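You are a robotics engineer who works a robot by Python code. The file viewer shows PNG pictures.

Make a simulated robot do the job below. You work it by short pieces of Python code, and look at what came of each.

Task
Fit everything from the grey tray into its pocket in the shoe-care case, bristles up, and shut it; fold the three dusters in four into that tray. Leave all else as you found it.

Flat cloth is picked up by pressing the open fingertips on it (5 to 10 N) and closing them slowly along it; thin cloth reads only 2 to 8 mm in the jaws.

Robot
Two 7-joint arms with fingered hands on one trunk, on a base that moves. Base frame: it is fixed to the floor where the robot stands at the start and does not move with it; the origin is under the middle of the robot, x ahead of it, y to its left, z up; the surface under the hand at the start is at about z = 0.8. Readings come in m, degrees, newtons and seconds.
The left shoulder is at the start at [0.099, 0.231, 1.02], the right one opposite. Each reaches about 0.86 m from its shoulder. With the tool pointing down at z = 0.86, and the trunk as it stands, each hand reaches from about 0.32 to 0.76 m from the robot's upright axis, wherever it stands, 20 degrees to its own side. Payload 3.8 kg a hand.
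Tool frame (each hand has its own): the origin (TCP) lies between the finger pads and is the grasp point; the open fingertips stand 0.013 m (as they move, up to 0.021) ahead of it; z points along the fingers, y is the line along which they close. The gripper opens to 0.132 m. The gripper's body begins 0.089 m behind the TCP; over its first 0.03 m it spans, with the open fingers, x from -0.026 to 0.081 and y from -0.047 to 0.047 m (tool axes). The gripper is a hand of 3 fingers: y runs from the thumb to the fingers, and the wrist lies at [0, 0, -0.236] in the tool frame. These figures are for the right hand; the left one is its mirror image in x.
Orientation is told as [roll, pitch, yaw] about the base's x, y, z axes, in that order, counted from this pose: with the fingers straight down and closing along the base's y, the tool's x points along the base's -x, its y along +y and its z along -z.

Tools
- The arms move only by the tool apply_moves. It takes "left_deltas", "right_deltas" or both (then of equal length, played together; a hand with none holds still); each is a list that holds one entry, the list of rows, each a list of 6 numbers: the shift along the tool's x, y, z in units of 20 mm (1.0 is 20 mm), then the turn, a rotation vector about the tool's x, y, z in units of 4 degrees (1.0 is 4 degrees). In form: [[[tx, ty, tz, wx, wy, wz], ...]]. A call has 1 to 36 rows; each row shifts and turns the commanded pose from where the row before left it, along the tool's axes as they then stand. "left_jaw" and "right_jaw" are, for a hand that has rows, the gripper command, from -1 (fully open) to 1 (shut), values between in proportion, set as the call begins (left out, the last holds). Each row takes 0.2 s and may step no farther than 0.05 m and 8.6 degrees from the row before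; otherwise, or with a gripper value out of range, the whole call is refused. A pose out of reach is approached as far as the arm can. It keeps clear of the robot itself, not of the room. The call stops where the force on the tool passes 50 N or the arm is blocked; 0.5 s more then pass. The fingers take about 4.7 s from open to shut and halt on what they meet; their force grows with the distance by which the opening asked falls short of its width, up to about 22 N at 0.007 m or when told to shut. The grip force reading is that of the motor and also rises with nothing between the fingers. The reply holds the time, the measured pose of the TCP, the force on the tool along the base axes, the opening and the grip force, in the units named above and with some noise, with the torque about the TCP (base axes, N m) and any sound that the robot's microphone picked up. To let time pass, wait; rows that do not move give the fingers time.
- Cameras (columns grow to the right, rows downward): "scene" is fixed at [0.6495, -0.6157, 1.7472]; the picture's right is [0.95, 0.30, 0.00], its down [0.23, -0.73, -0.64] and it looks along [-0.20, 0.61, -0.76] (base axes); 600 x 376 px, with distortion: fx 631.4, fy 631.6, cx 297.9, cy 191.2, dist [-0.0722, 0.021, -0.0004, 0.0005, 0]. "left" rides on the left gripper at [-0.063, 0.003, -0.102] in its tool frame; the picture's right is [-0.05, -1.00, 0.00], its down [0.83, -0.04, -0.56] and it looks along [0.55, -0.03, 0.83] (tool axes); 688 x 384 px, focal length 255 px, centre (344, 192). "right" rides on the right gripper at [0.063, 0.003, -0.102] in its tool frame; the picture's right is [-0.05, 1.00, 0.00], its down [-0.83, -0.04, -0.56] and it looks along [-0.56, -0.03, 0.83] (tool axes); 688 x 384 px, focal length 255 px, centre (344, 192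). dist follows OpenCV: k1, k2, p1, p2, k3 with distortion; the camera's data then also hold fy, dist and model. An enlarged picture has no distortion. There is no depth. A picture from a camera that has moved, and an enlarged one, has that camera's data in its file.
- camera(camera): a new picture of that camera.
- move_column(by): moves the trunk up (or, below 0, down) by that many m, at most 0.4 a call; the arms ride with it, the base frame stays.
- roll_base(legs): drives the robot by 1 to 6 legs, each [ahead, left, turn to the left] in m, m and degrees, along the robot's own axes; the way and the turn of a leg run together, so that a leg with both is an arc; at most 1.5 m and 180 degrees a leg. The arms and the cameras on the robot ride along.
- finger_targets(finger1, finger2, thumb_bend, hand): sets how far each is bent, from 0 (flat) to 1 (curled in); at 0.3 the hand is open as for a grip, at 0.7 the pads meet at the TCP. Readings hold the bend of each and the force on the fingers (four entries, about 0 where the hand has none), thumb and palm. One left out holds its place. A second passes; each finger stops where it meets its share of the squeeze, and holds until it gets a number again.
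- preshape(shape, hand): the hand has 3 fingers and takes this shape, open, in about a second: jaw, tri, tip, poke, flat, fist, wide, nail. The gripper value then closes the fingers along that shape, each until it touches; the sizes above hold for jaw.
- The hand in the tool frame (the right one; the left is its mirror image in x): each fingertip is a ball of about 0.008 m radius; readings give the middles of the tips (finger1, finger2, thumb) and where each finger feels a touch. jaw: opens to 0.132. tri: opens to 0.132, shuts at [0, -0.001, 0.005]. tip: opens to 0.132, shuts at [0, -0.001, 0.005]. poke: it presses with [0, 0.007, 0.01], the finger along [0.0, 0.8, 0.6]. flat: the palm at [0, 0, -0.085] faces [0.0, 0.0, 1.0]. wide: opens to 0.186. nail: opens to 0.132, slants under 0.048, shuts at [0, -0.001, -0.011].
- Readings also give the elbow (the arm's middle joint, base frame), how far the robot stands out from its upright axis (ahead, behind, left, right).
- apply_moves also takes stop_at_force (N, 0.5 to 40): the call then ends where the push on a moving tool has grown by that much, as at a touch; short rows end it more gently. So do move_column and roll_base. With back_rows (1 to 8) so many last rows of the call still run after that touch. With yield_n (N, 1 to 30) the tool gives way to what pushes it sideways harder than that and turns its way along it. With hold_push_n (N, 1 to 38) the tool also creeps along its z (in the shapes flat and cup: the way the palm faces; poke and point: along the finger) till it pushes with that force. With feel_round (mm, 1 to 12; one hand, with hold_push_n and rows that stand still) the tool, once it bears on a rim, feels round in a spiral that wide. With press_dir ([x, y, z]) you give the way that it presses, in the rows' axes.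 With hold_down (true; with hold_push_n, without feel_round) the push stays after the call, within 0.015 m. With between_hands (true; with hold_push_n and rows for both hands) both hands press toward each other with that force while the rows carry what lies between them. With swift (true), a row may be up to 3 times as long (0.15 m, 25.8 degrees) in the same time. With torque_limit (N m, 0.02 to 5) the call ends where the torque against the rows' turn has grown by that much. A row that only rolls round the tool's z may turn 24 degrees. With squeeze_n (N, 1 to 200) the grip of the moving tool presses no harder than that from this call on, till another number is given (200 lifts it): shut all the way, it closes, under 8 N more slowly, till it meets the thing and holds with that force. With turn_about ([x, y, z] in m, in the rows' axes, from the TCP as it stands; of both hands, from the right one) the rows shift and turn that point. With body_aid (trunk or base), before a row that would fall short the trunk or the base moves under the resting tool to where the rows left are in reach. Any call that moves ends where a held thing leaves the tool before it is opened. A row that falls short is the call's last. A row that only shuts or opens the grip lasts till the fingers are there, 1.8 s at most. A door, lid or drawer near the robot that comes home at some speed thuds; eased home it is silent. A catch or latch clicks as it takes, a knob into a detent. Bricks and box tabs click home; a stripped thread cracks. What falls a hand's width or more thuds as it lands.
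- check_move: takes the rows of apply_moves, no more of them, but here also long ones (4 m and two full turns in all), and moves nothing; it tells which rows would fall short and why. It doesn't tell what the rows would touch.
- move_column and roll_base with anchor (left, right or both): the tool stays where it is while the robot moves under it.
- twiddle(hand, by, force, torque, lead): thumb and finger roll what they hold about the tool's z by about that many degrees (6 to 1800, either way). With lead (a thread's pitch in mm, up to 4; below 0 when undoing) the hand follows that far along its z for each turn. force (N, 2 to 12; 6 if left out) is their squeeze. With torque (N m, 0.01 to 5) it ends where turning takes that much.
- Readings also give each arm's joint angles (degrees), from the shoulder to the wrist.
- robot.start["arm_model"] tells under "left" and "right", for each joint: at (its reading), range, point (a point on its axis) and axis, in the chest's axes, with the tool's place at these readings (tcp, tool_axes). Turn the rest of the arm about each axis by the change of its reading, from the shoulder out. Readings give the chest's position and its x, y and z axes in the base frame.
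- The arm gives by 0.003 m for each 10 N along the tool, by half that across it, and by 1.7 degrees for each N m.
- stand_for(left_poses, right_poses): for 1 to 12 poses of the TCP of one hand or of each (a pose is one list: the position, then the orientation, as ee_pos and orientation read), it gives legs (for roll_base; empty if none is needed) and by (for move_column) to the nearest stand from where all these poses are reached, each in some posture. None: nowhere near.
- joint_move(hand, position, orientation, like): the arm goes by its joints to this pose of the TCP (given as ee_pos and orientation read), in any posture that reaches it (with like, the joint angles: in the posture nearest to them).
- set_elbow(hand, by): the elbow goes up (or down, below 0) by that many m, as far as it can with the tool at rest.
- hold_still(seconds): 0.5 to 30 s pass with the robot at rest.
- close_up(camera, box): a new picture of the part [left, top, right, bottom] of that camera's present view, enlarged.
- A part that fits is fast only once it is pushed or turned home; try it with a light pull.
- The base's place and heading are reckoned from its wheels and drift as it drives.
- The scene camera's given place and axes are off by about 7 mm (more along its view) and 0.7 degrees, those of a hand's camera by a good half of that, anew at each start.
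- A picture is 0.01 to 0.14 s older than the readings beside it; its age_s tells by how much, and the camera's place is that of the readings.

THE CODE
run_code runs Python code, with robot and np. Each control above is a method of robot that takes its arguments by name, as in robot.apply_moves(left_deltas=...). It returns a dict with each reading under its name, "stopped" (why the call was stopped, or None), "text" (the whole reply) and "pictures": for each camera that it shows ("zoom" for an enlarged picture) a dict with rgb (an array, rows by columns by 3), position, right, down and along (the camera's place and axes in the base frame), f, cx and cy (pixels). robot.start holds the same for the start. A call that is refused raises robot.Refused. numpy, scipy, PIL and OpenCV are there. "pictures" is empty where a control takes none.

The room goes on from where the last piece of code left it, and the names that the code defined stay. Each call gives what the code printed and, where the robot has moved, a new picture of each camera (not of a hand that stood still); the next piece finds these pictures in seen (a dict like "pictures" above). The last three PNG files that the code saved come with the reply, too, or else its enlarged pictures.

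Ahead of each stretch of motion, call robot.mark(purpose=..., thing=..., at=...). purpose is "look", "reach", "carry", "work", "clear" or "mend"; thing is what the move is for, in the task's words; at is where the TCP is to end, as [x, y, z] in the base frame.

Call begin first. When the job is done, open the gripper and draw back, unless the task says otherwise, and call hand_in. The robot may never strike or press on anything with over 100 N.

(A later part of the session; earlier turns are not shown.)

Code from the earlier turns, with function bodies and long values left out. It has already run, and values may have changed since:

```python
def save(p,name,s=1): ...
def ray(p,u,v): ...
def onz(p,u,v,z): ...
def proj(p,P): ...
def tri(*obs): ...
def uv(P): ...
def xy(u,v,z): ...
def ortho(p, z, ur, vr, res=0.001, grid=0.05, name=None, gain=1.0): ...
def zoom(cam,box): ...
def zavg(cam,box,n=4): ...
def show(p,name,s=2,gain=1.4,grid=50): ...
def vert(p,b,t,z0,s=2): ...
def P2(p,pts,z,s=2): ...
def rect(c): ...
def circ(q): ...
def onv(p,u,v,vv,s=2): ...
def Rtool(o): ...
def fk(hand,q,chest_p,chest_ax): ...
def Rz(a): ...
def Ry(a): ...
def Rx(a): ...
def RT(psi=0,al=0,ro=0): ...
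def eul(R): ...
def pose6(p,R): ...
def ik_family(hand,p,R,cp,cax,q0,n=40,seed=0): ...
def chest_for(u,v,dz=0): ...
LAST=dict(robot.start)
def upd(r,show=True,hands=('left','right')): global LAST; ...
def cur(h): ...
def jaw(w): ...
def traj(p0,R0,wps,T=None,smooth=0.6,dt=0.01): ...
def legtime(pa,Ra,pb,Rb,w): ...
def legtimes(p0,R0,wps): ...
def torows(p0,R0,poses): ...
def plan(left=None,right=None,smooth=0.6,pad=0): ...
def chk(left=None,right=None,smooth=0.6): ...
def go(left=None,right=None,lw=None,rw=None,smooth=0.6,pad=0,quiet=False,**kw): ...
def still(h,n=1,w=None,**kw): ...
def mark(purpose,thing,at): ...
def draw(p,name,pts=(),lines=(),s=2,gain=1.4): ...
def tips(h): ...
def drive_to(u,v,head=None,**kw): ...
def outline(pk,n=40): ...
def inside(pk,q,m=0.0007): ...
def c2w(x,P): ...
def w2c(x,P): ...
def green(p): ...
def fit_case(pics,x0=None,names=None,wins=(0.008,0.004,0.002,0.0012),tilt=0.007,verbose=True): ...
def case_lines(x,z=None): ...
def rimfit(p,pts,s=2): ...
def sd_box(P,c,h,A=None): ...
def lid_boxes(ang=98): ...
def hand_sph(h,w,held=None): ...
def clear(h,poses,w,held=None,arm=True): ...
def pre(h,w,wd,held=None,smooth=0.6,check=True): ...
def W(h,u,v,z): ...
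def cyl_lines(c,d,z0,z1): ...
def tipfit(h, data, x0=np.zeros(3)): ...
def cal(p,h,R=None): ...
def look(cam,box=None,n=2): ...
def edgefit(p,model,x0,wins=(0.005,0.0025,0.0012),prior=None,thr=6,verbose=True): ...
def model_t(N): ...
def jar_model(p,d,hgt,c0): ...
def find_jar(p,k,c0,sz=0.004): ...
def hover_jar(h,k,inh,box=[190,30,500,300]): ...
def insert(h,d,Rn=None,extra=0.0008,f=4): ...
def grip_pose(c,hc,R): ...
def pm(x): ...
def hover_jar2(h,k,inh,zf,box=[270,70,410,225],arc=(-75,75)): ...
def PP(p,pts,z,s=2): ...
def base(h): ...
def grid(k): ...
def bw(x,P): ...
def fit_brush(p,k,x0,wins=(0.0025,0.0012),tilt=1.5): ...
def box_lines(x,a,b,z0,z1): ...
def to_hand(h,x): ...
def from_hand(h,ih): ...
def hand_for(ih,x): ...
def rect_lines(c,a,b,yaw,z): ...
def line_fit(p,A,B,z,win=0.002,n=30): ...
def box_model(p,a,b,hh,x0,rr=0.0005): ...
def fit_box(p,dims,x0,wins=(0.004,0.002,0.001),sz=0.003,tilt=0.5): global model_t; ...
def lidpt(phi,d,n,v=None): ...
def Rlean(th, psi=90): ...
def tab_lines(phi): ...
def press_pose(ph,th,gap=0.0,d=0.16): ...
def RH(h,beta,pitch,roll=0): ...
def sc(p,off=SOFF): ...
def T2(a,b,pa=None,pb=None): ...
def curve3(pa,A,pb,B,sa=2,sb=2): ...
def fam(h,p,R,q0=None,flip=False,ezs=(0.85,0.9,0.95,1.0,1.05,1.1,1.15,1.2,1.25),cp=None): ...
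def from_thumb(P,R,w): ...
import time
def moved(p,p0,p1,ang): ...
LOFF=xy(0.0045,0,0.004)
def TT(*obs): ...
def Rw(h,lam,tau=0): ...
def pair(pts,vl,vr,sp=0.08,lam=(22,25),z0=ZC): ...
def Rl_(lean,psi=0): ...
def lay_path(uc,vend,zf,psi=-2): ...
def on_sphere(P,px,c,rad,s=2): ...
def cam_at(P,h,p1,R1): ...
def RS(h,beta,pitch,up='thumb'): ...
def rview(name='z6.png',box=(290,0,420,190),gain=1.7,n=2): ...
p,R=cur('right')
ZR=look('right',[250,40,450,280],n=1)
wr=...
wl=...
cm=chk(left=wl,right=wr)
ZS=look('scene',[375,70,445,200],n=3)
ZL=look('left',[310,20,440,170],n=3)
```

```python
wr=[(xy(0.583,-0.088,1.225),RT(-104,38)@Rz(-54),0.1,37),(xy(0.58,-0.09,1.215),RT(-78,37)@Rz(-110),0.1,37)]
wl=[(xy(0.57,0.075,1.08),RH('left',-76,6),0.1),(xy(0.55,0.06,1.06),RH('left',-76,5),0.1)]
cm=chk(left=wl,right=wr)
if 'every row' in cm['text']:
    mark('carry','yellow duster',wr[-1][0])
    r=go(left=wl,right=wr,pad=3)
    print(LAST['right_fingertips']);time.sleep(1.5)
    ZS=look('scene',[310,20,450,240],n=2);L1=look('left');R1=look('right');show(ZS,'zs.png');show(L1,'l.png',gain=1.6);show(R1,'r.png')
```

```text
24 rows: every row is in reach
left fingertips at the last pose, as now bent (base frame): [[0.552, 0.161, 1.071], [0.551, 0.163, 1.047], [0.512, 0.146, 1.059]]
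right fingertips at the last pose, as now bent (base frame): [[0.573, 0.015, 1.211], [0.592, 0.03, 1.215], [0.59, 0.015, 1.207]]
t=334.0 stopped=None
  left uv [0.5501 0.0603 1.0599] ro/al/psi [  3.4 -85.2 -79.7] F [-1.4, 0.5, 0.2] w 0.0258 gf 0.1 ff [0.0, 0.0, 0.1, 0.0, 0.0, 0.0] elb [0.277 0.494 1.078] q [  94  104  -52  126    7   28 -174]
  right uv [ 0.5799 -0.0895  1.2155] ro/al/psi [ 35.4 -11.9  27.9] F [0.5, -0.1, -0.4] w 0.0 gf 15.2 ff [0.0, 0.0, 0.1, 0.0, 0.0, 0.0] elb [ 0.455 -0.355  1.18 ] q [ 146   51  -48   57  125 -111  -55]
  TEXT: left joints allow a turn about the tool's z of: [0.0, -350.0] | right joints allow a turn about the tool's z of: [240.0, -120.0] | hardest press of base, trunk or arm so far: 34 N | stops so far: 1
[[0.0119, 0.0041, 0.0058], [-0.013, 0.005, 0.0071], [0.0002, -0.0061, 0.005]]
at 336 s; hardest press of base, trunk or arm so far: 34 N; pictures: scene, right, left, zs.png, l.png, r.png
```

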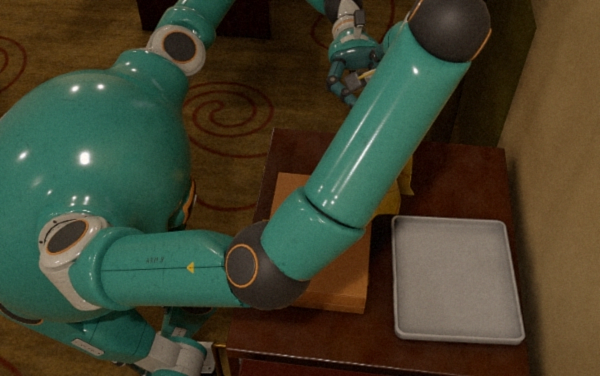

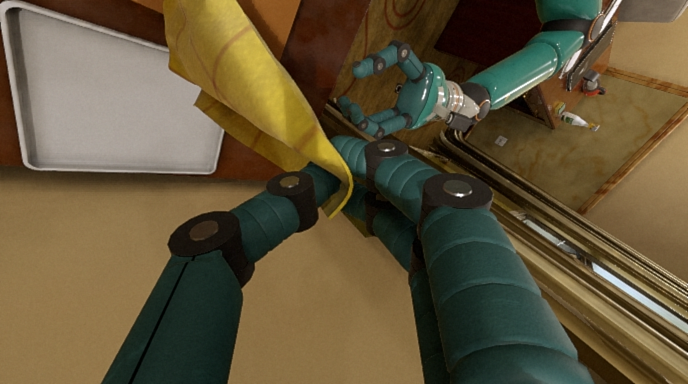

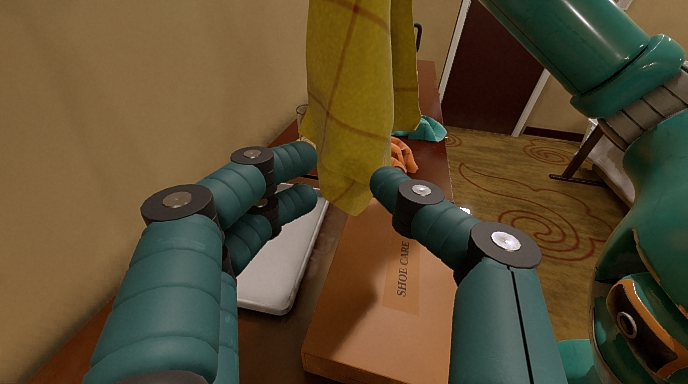

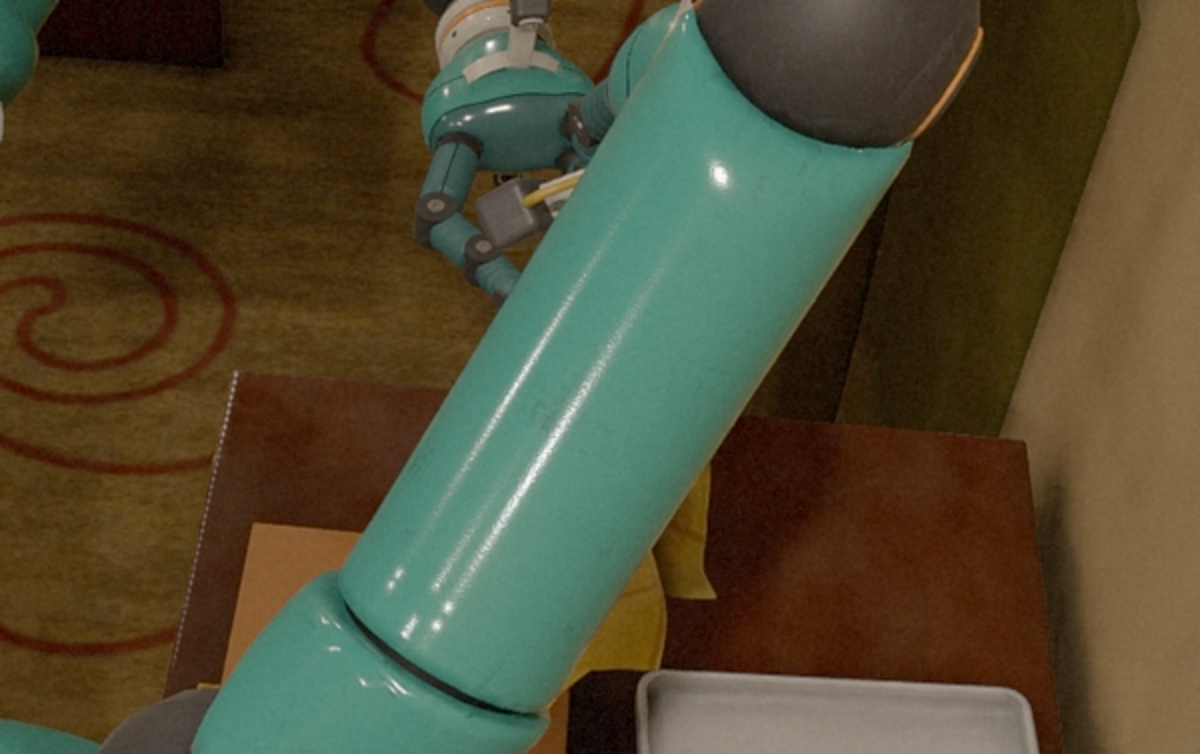

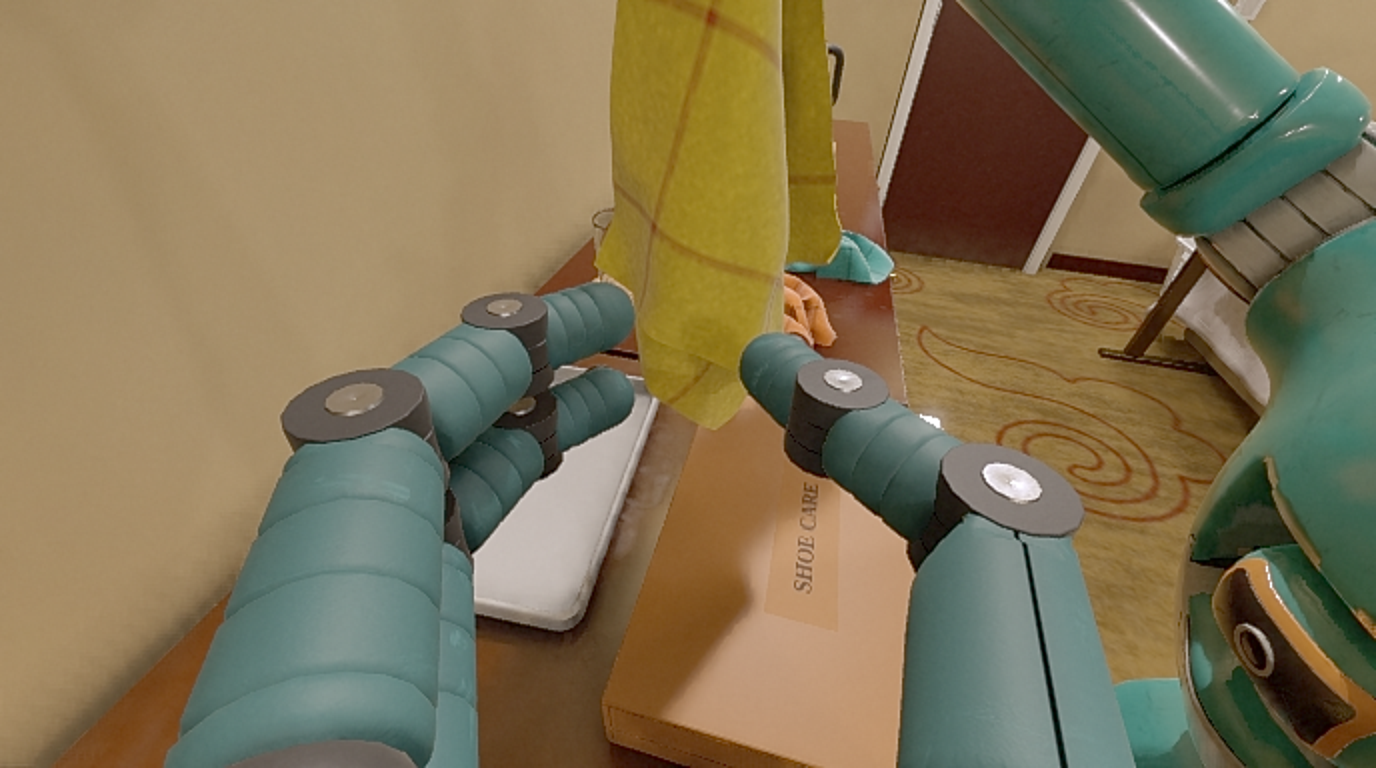

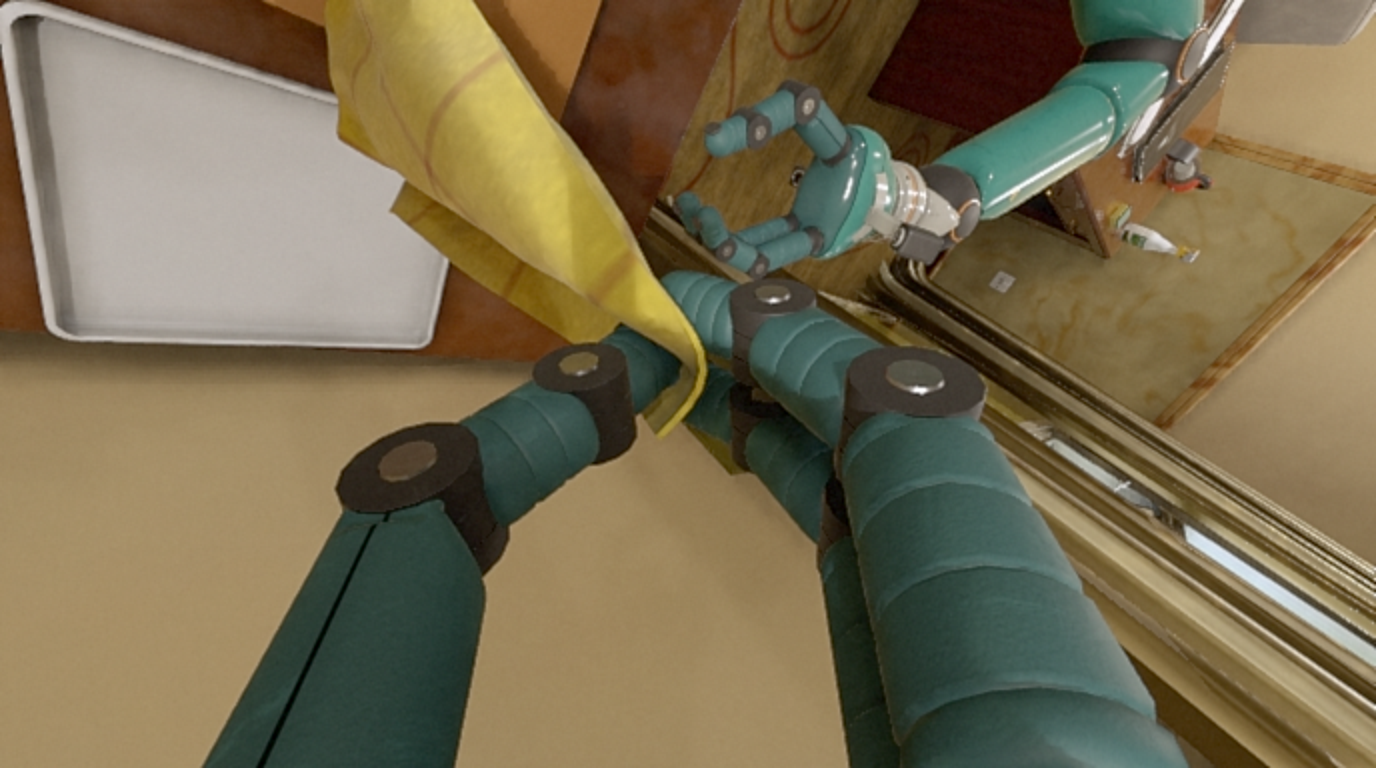

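```python
ZLa=look('left',[330,0,470,170],n=2);pra=cur('right')[0]
wr=[(xy(0.575,-0.09,1.22),RT(-140,37)@Rz(-110),0.1,30)]
cm=chk(right=wr)
if 'every row' in cm['text']:
    r=go(right=wr,pad=3);time.sleep(1.5)
    ZS=look('scene',[310,20,450,240],n=2);ZLb=look('left',[310,0,470,190],n=2);show(ZS,'zs.png');show(ZLa,'la.png',gain=1.7);show(ZLb,'lb.png',gain=1.7)
```

```text
14 rows: every row is in reach
right fingertips at the last pose, as now bent (base frame): [[0.575, 0.026, 1.215], [0.597, 0.017, 1.219], [0.583, 0.013, 1.212]]
t=339.6 stopped=None
  right uv [ 0.5756 -0.0909  1.2199] ro/al/psi [ 35.1 -11.7 -33.5] F [0.0, 0.4, -0.1] w 0.0 gf 14.8 ff [0.0, 0.1, 0.1, 0.0, 0.0, 0.1] elb [ 0.411 -0.402  1.214] q [156  62 -59  87 108 -97  12]
  TEXT: right joints allow a turn about the tool's z of: [160.0, -180.0] | hardest press of base, trunk or arm so far: 34 N | stops so far: 1
at 341 s; hardest press of base, trunk or arm so far: 34 N; pictures: scene, right, zs.png, la.png, lb.png
```

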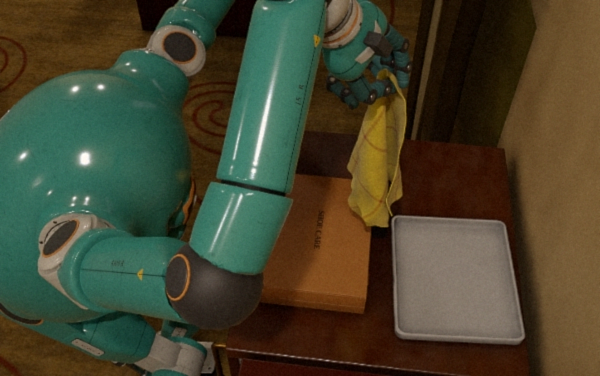

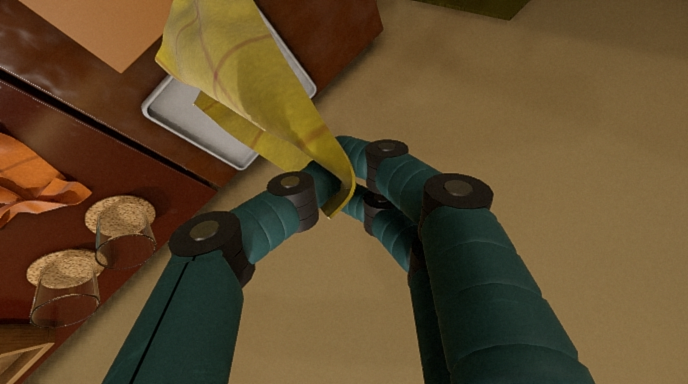

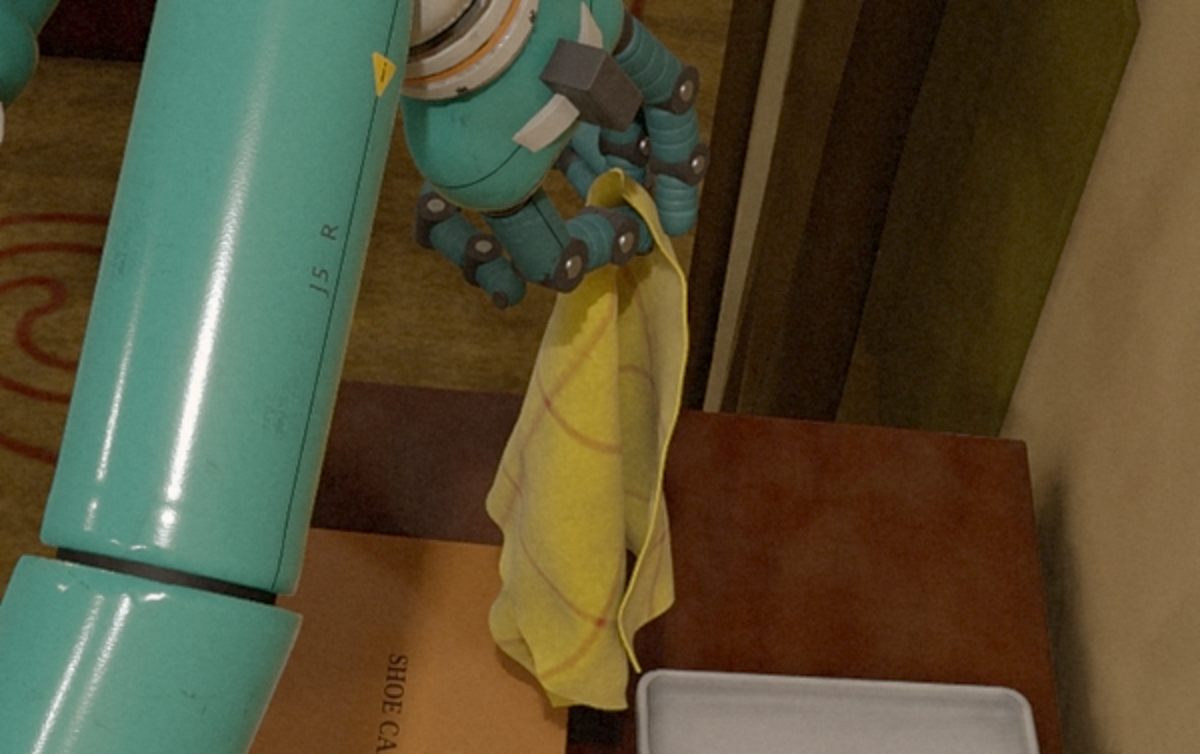

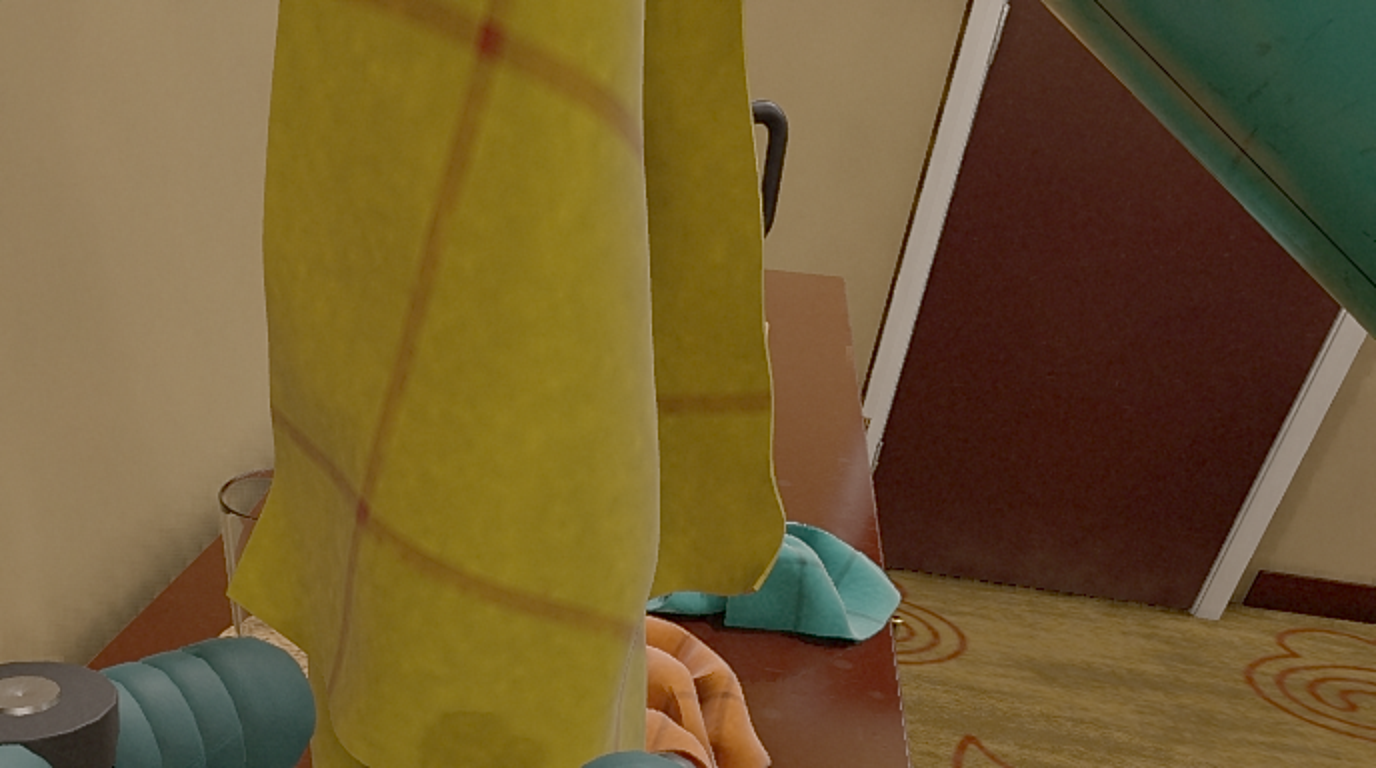

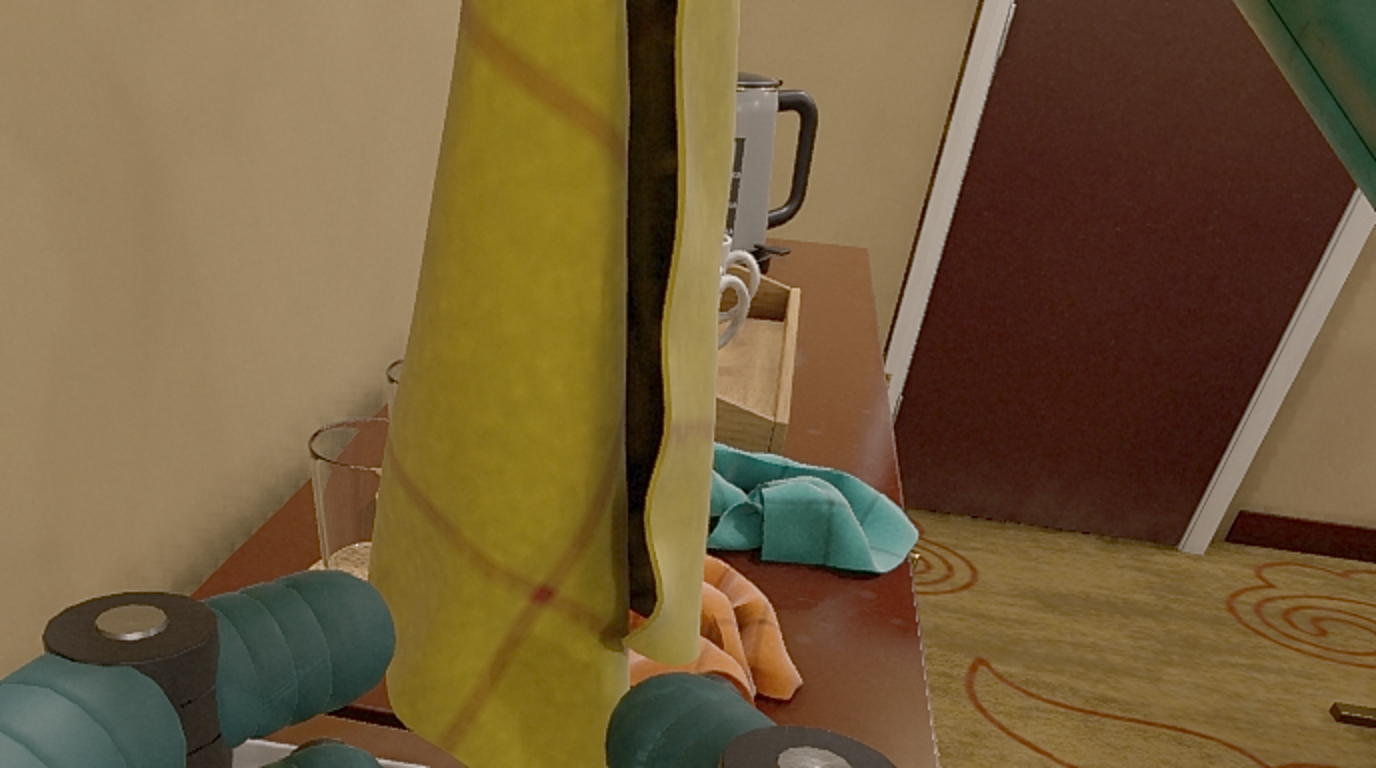

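```python
prb=cur('right')[0];A1=moved(ZLa,pra+LOFF,prb+LOFF,-61.6);p,R=cur('left')
print('tip',*TT((A1,757,588),(ZLb,625,641)))
print('bulge',*TT((A1,783,530),(ZLb,660,598)))
print('stripe end',*TT((A1,770,402),(ZLb,668,432)))
print('stripe in',*TT((A1,662,405),(ZLb,712,432)))
print('bottom in',*TT((A1,660,597),(ZLb,698,650)))
print('cross',*TT((A1,490,40),(ZLb,465,30)))
SL=sc(ZS,off=(0.010,-0.003,0.005))
for X in (xy(0.55,-0.04,1.02),): print(proj(SL,X)*2)
```

```text
tip [ 0.5447 -0.0297  1.0302] [0.0031, 0.0031] [ 0.0225 -0.0265  0.0883]
bulge [ 0.5392 -0.0295  1.0413] [0.0034, 0.0034] [ 0.0115 -0.0317  0.0858]
stripe end [ 0.5432 -0.0377  1.0683] [0.0017, 0.0017] [-0.0161 -0.0296  0.0926]
stripe in [ 0.5362 -0.0664  1.0594] [0.0018, 0.0018] [-0.0096 -0.0433  0.1194]
bottom in [ 0.5303 -0.0609  1.0125] [0.003, 0.003] [ 0.0377 -0.048   0.1166]
cross [ 0.5935 -0.0746  1.1242] [0.0023, 0.0023] [-0.0756  0.0108  0.1354]
[532.6117 485.4797]
at 341 s; hardest press of base, trunk or arm so far: 34 N; pictures: none, as the robot has not moved
```

```python
Rg=RH('left',-82,3)
p1=p+R@np.array([0.009,-0.034,0.055]);p2=p+R@np.array([0.011,-0.038,0.105])
wl=[(p1,Rg,0.08),(p2,Rg,0.05)]
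cm=chk(left=wl)
if 'every row' in cm['text']:
    mark('reach','yellow duster',p2)
    r=go(left=wl,pad=3)
    ZL4=look('left',[260,40,460,280],n=1);show(ZL4,'zl.png',gain=1.6);ZS=look('scene',[310,60,430,230],n=1);show(ZS,'zs.png')
```

```text
13 rows: every row is in reach
left fingertips at the last pose, as now bent (base frame): [[0.56, 0.049, 1.051], [0.559, 0.051, 1.027], [0.519, 0.037, 1.04]]
t=344.1 stopped=None
  left uv [ 0.5375 -0.0501  1.04  ] ro/al/psi [ -4.6 -86.7 -76.9] F [-1.3, 0.5, 0.3] w 0.0258 gf 0.1 ff [0.1, 0.1, 0.0, 0.0, 0.1, 0.1] elb [0.375 0.453 1.028] q [  99   83  -54  129  -25   13 -147]
  TEXT: left joints allow a turn about the tool's z of: [70.0, -360.0] | hardest press of base, trunk or arm so far: 34 N | stops so far: 1
at 344 s; hardest press of base, trunk or arm so far: 34 N; pictures: scene, left, zl.png, zs.png
```

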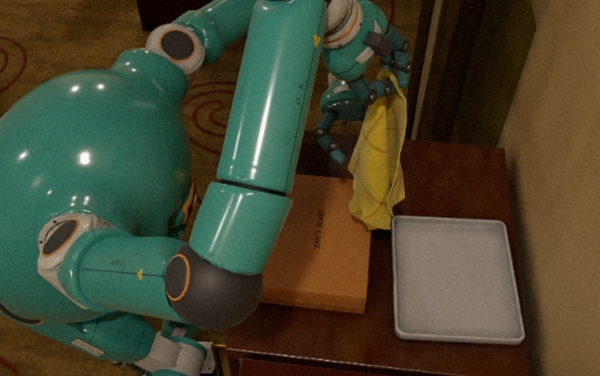

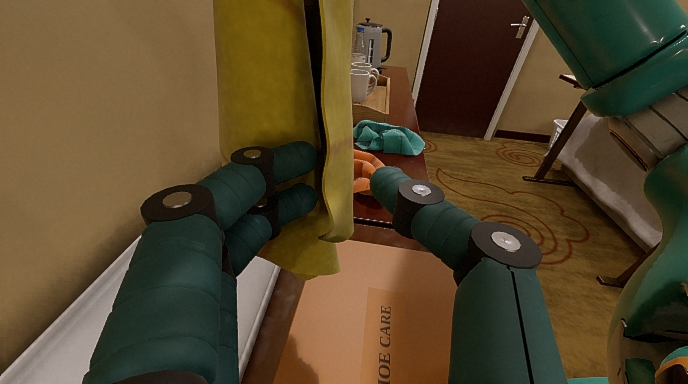

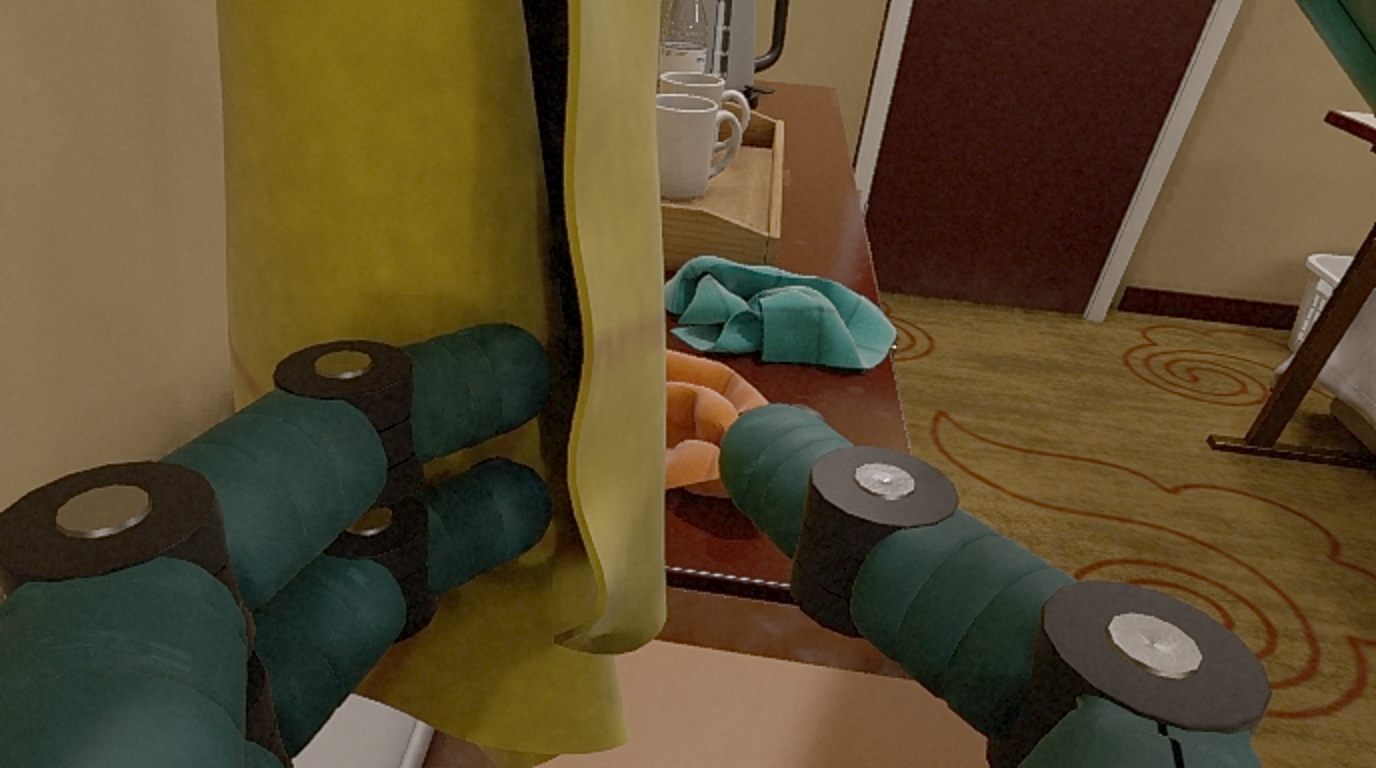

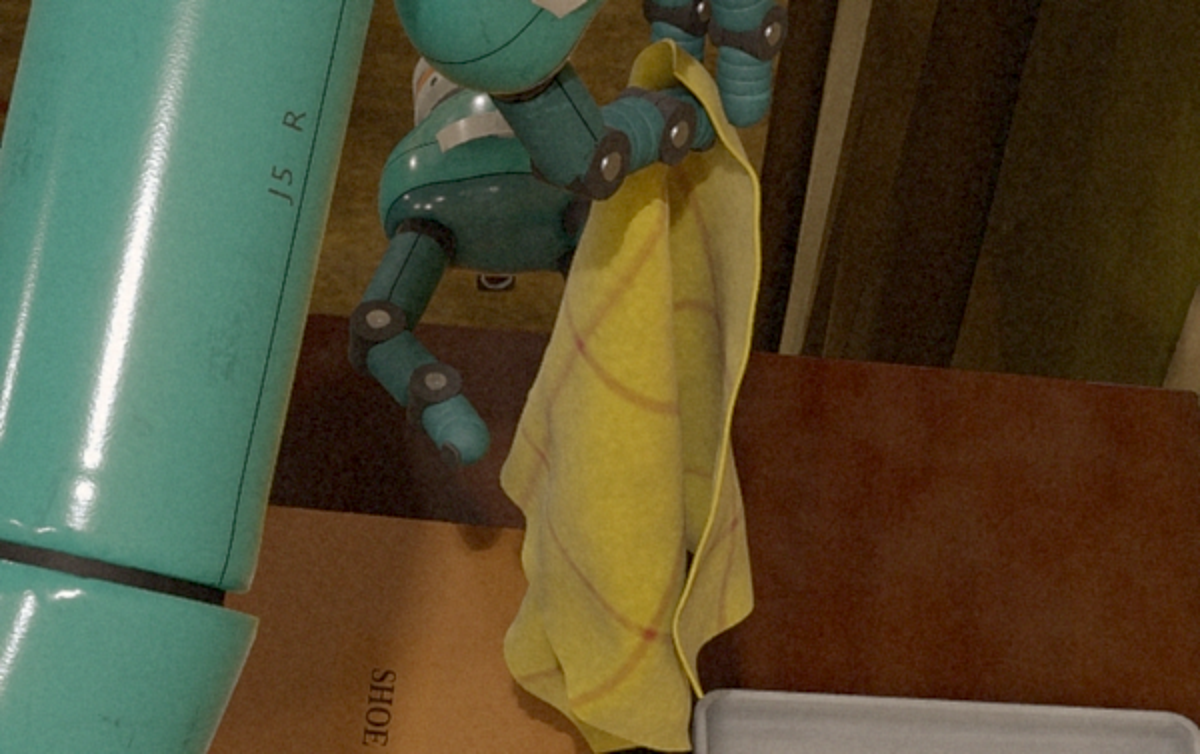

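```python
p,R=cur('left');o={}
for n,px,z in (('bulge',(603,590),1.0413),('tip',(556,640),1.0302),('stripe end',(592,352),1.0683),('bottom',(655,640),1.0125)):
    X=onz(ZL4,px[0]/2,px[1]/2,z);o[n]=R.T@(X-p);print(n,np.round(uv(X),4),np.round(o[n],4))
if -0.022<o['bulge'][2]<-0.009:
    r=go(left=[(p+R@np.array([0.002,0.003,0.0]),R,0.03)],lw=0.0,squeeze_n=15,pad=4)
    print(LAST['left_fingertips']);ZL4=look('left',[260,40,460,280],n=1);show(ZL4,'zl.png',gain=1.6)
```

```text
bulge [ 0.5378 -0.0258  1.0413] [ 0.0001  0.0039 -0.024 ]
tip [ 0.5438 -0.0267  1.0302] [ 0.011   0.0098 -0.0216]
stripe end [ 0.5415 -0.0342  1.0683] [-0.0274  0.0062 -0.0167]
bottom [ 0.5321 -0.0455  1.0125] [ 0.0278 -0.0045 -0.0037]
at 344 s; hardest press of base, trunk or arm so far: 34 N; pictures: none, as the robot has not moved
```

```python
r=go(left=[(p+R@np.array([0.003,0.003,-0.007]),R,0.03)],lw=0.0,squeeze_n=15,pad=4)
print(LAST['left_fingertips']);ZL4=look('left',[260,40,460,280],n=1);show(ZL4,'zl.png',gain=1.6)
wl=[(xy(0.54,0.0,1.08),RT(-86,-58),0.10,35),(xy(0.5545,0.060,1.125),RT(-90,-22),0.10,35)]
wr=[(xy(0.56,-0.11,1.18),RT(-115,32)@Rz(-55),0.10,36),(xy(0.55,-0.140,1.121),RT(-90,25),0.10,36)]
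cm=chk(left=wl,right=wr)
```

```text
t=347.8 stopped=None
  left uv [ 0.54   -0.0432  1.0373] ro/al/psi [ -5.7 -86.7 -75.9] F [-0.8, 0.0, 2.5] w 0.0 gf 15.0 ff [0.1, 0.1, 0.1, 0.0, 0.1, 0.0] elb [0.372 0.457 1.023] q [  97   83  -52  128  -24   15 -148]
  TEXT: left joints allow a turn about the tool's z of: [70.0, -360.0] | hardest press of base, trunk or arm so far: 34 N | stops so far: 1
[[-0.0121, 0.0042, 0.0058], [0.0124, 0.0043, 0.0058], [0.0005, -0.0077, 0.005]]
14 rows: every row is in reach
left fingertips at the last pose, as now bent (base frame): [[0.542, 0.147, 1.123], [0.538, 0.169, 1.114], [0.528, 0.156, 1.12]]
right fingertips at the last pose, as now bent (base frame): [[0.568, -0.025, 1.12], [0.572, -0.046, 1.11], [0.56, -0.038, 1.116]]
at 348 s; hardest press of base, trunk or arm so far: 34 N; pictures: scene, left, zl.png
```

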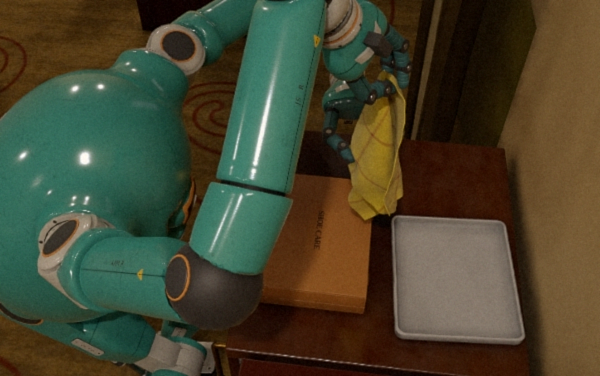

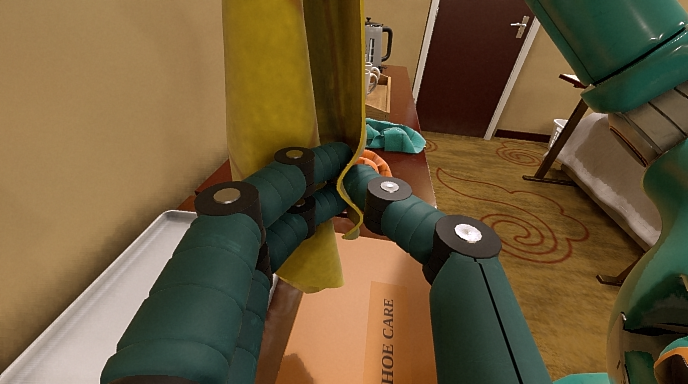

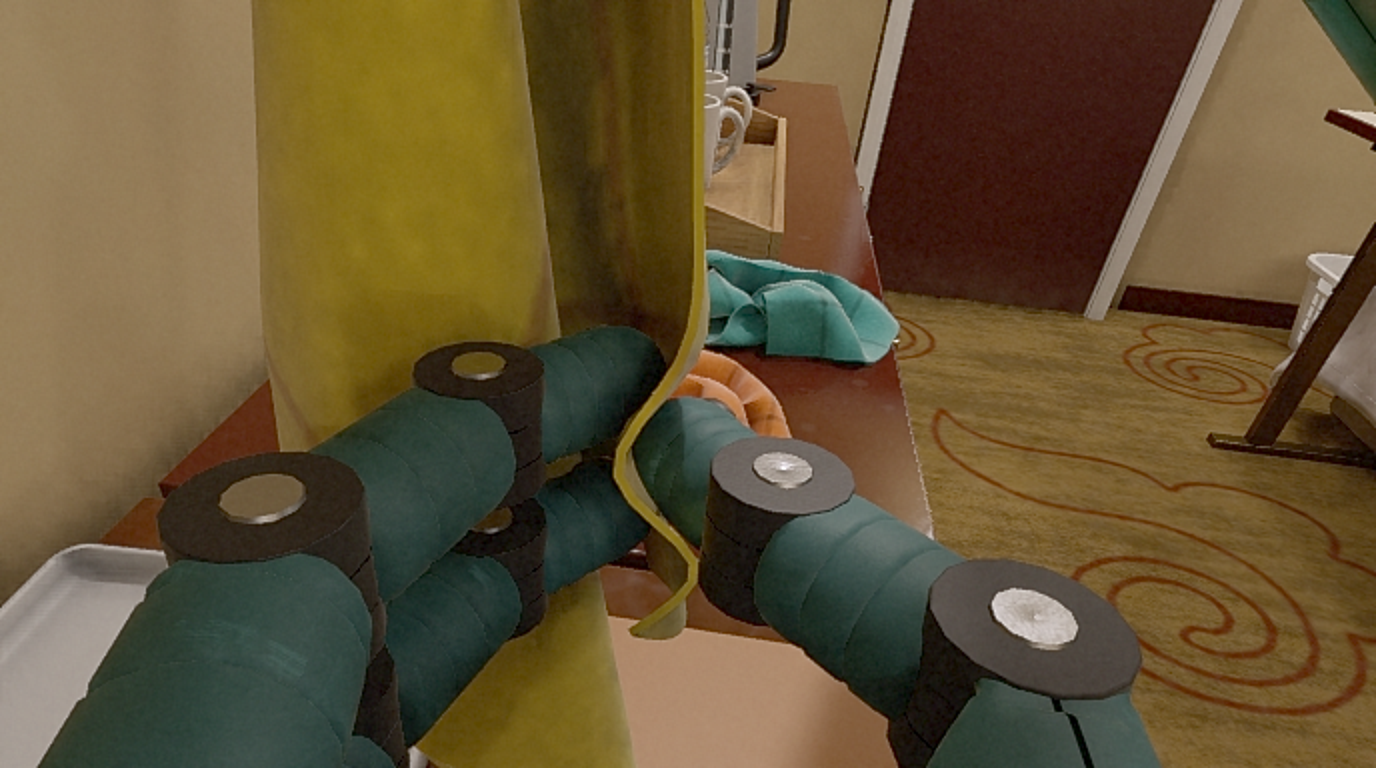

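```python
wl=[(xy(0.545,0.0,1.08),RT(-86,-58),0.10,35),(xy(0.5595,0.064,1.125),RT(-90,-22),0.10,35)]
wr=[(xy(0.565,-0.105,1.175),RT(-115,32)@Rz(-55),0.10,36),(xy(0.555,-0.134,1.121),RT(-90,25),0.10,36)]
mark('work','yellow duster',wl[-1][0])
r=go(left=wl,right=wr,pad=2)
print(LAST['left_fingertips'],LAST['right_fingertips'])
S=look('scene');L5=look('left');R5=look('right');show(S,'s.png');show(L5,'l.png');show(R5,'r.png')
```

```text
t=351.0 stopped=None
  left uv [0.5598 0.0637 1.1242] ro/al/psi [  0.3 -22.3 -90.5] F [-0.1, -1.7, -0.2] w 0.0 gf 14.9 ff [0.0, 0.1, 0.0, 0.1, 0.1, 0.1] elb [0.403 0.356 1.188] q [ 152   69  -74   85  -48   99 -118]
  right uv [ 0.5552 -0.1341  1.1207] ro/al/psi [  0.   25.1 -89.9] F [-0.1, 1.7, 0.1] w 0.0 gf 14.6 ff [0.1, 0.0, 0.1, 0.0, 0.1, 0.0] elb [ 0.418 -0.443  1.17 ] q [146  69 -66  88 130 -98  66]
  TEXT: left joints allow a turn about the tool's z of: [60.0, -300.0] | right joints allow a turn about the tool's z of: [110.0, -250.0] | hardest press of base, trunk or arm so far: 34 N | stops so far: 1
[[-0.0118, 0.003, 0.0056], [0.0124, 0.0043, 0.0058], [0.0005, -0.0068, 0.0049]] [[0.0118, 0.004, 0.0054], [-0.0118, 0.0036, 0.007], [0.0007, -0.0058, 0.0047]]
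at 352 s; hardest press of base, trunk or arm so far: 34 N; pictures: scene, right, left, s.png, l.png, r.png
```

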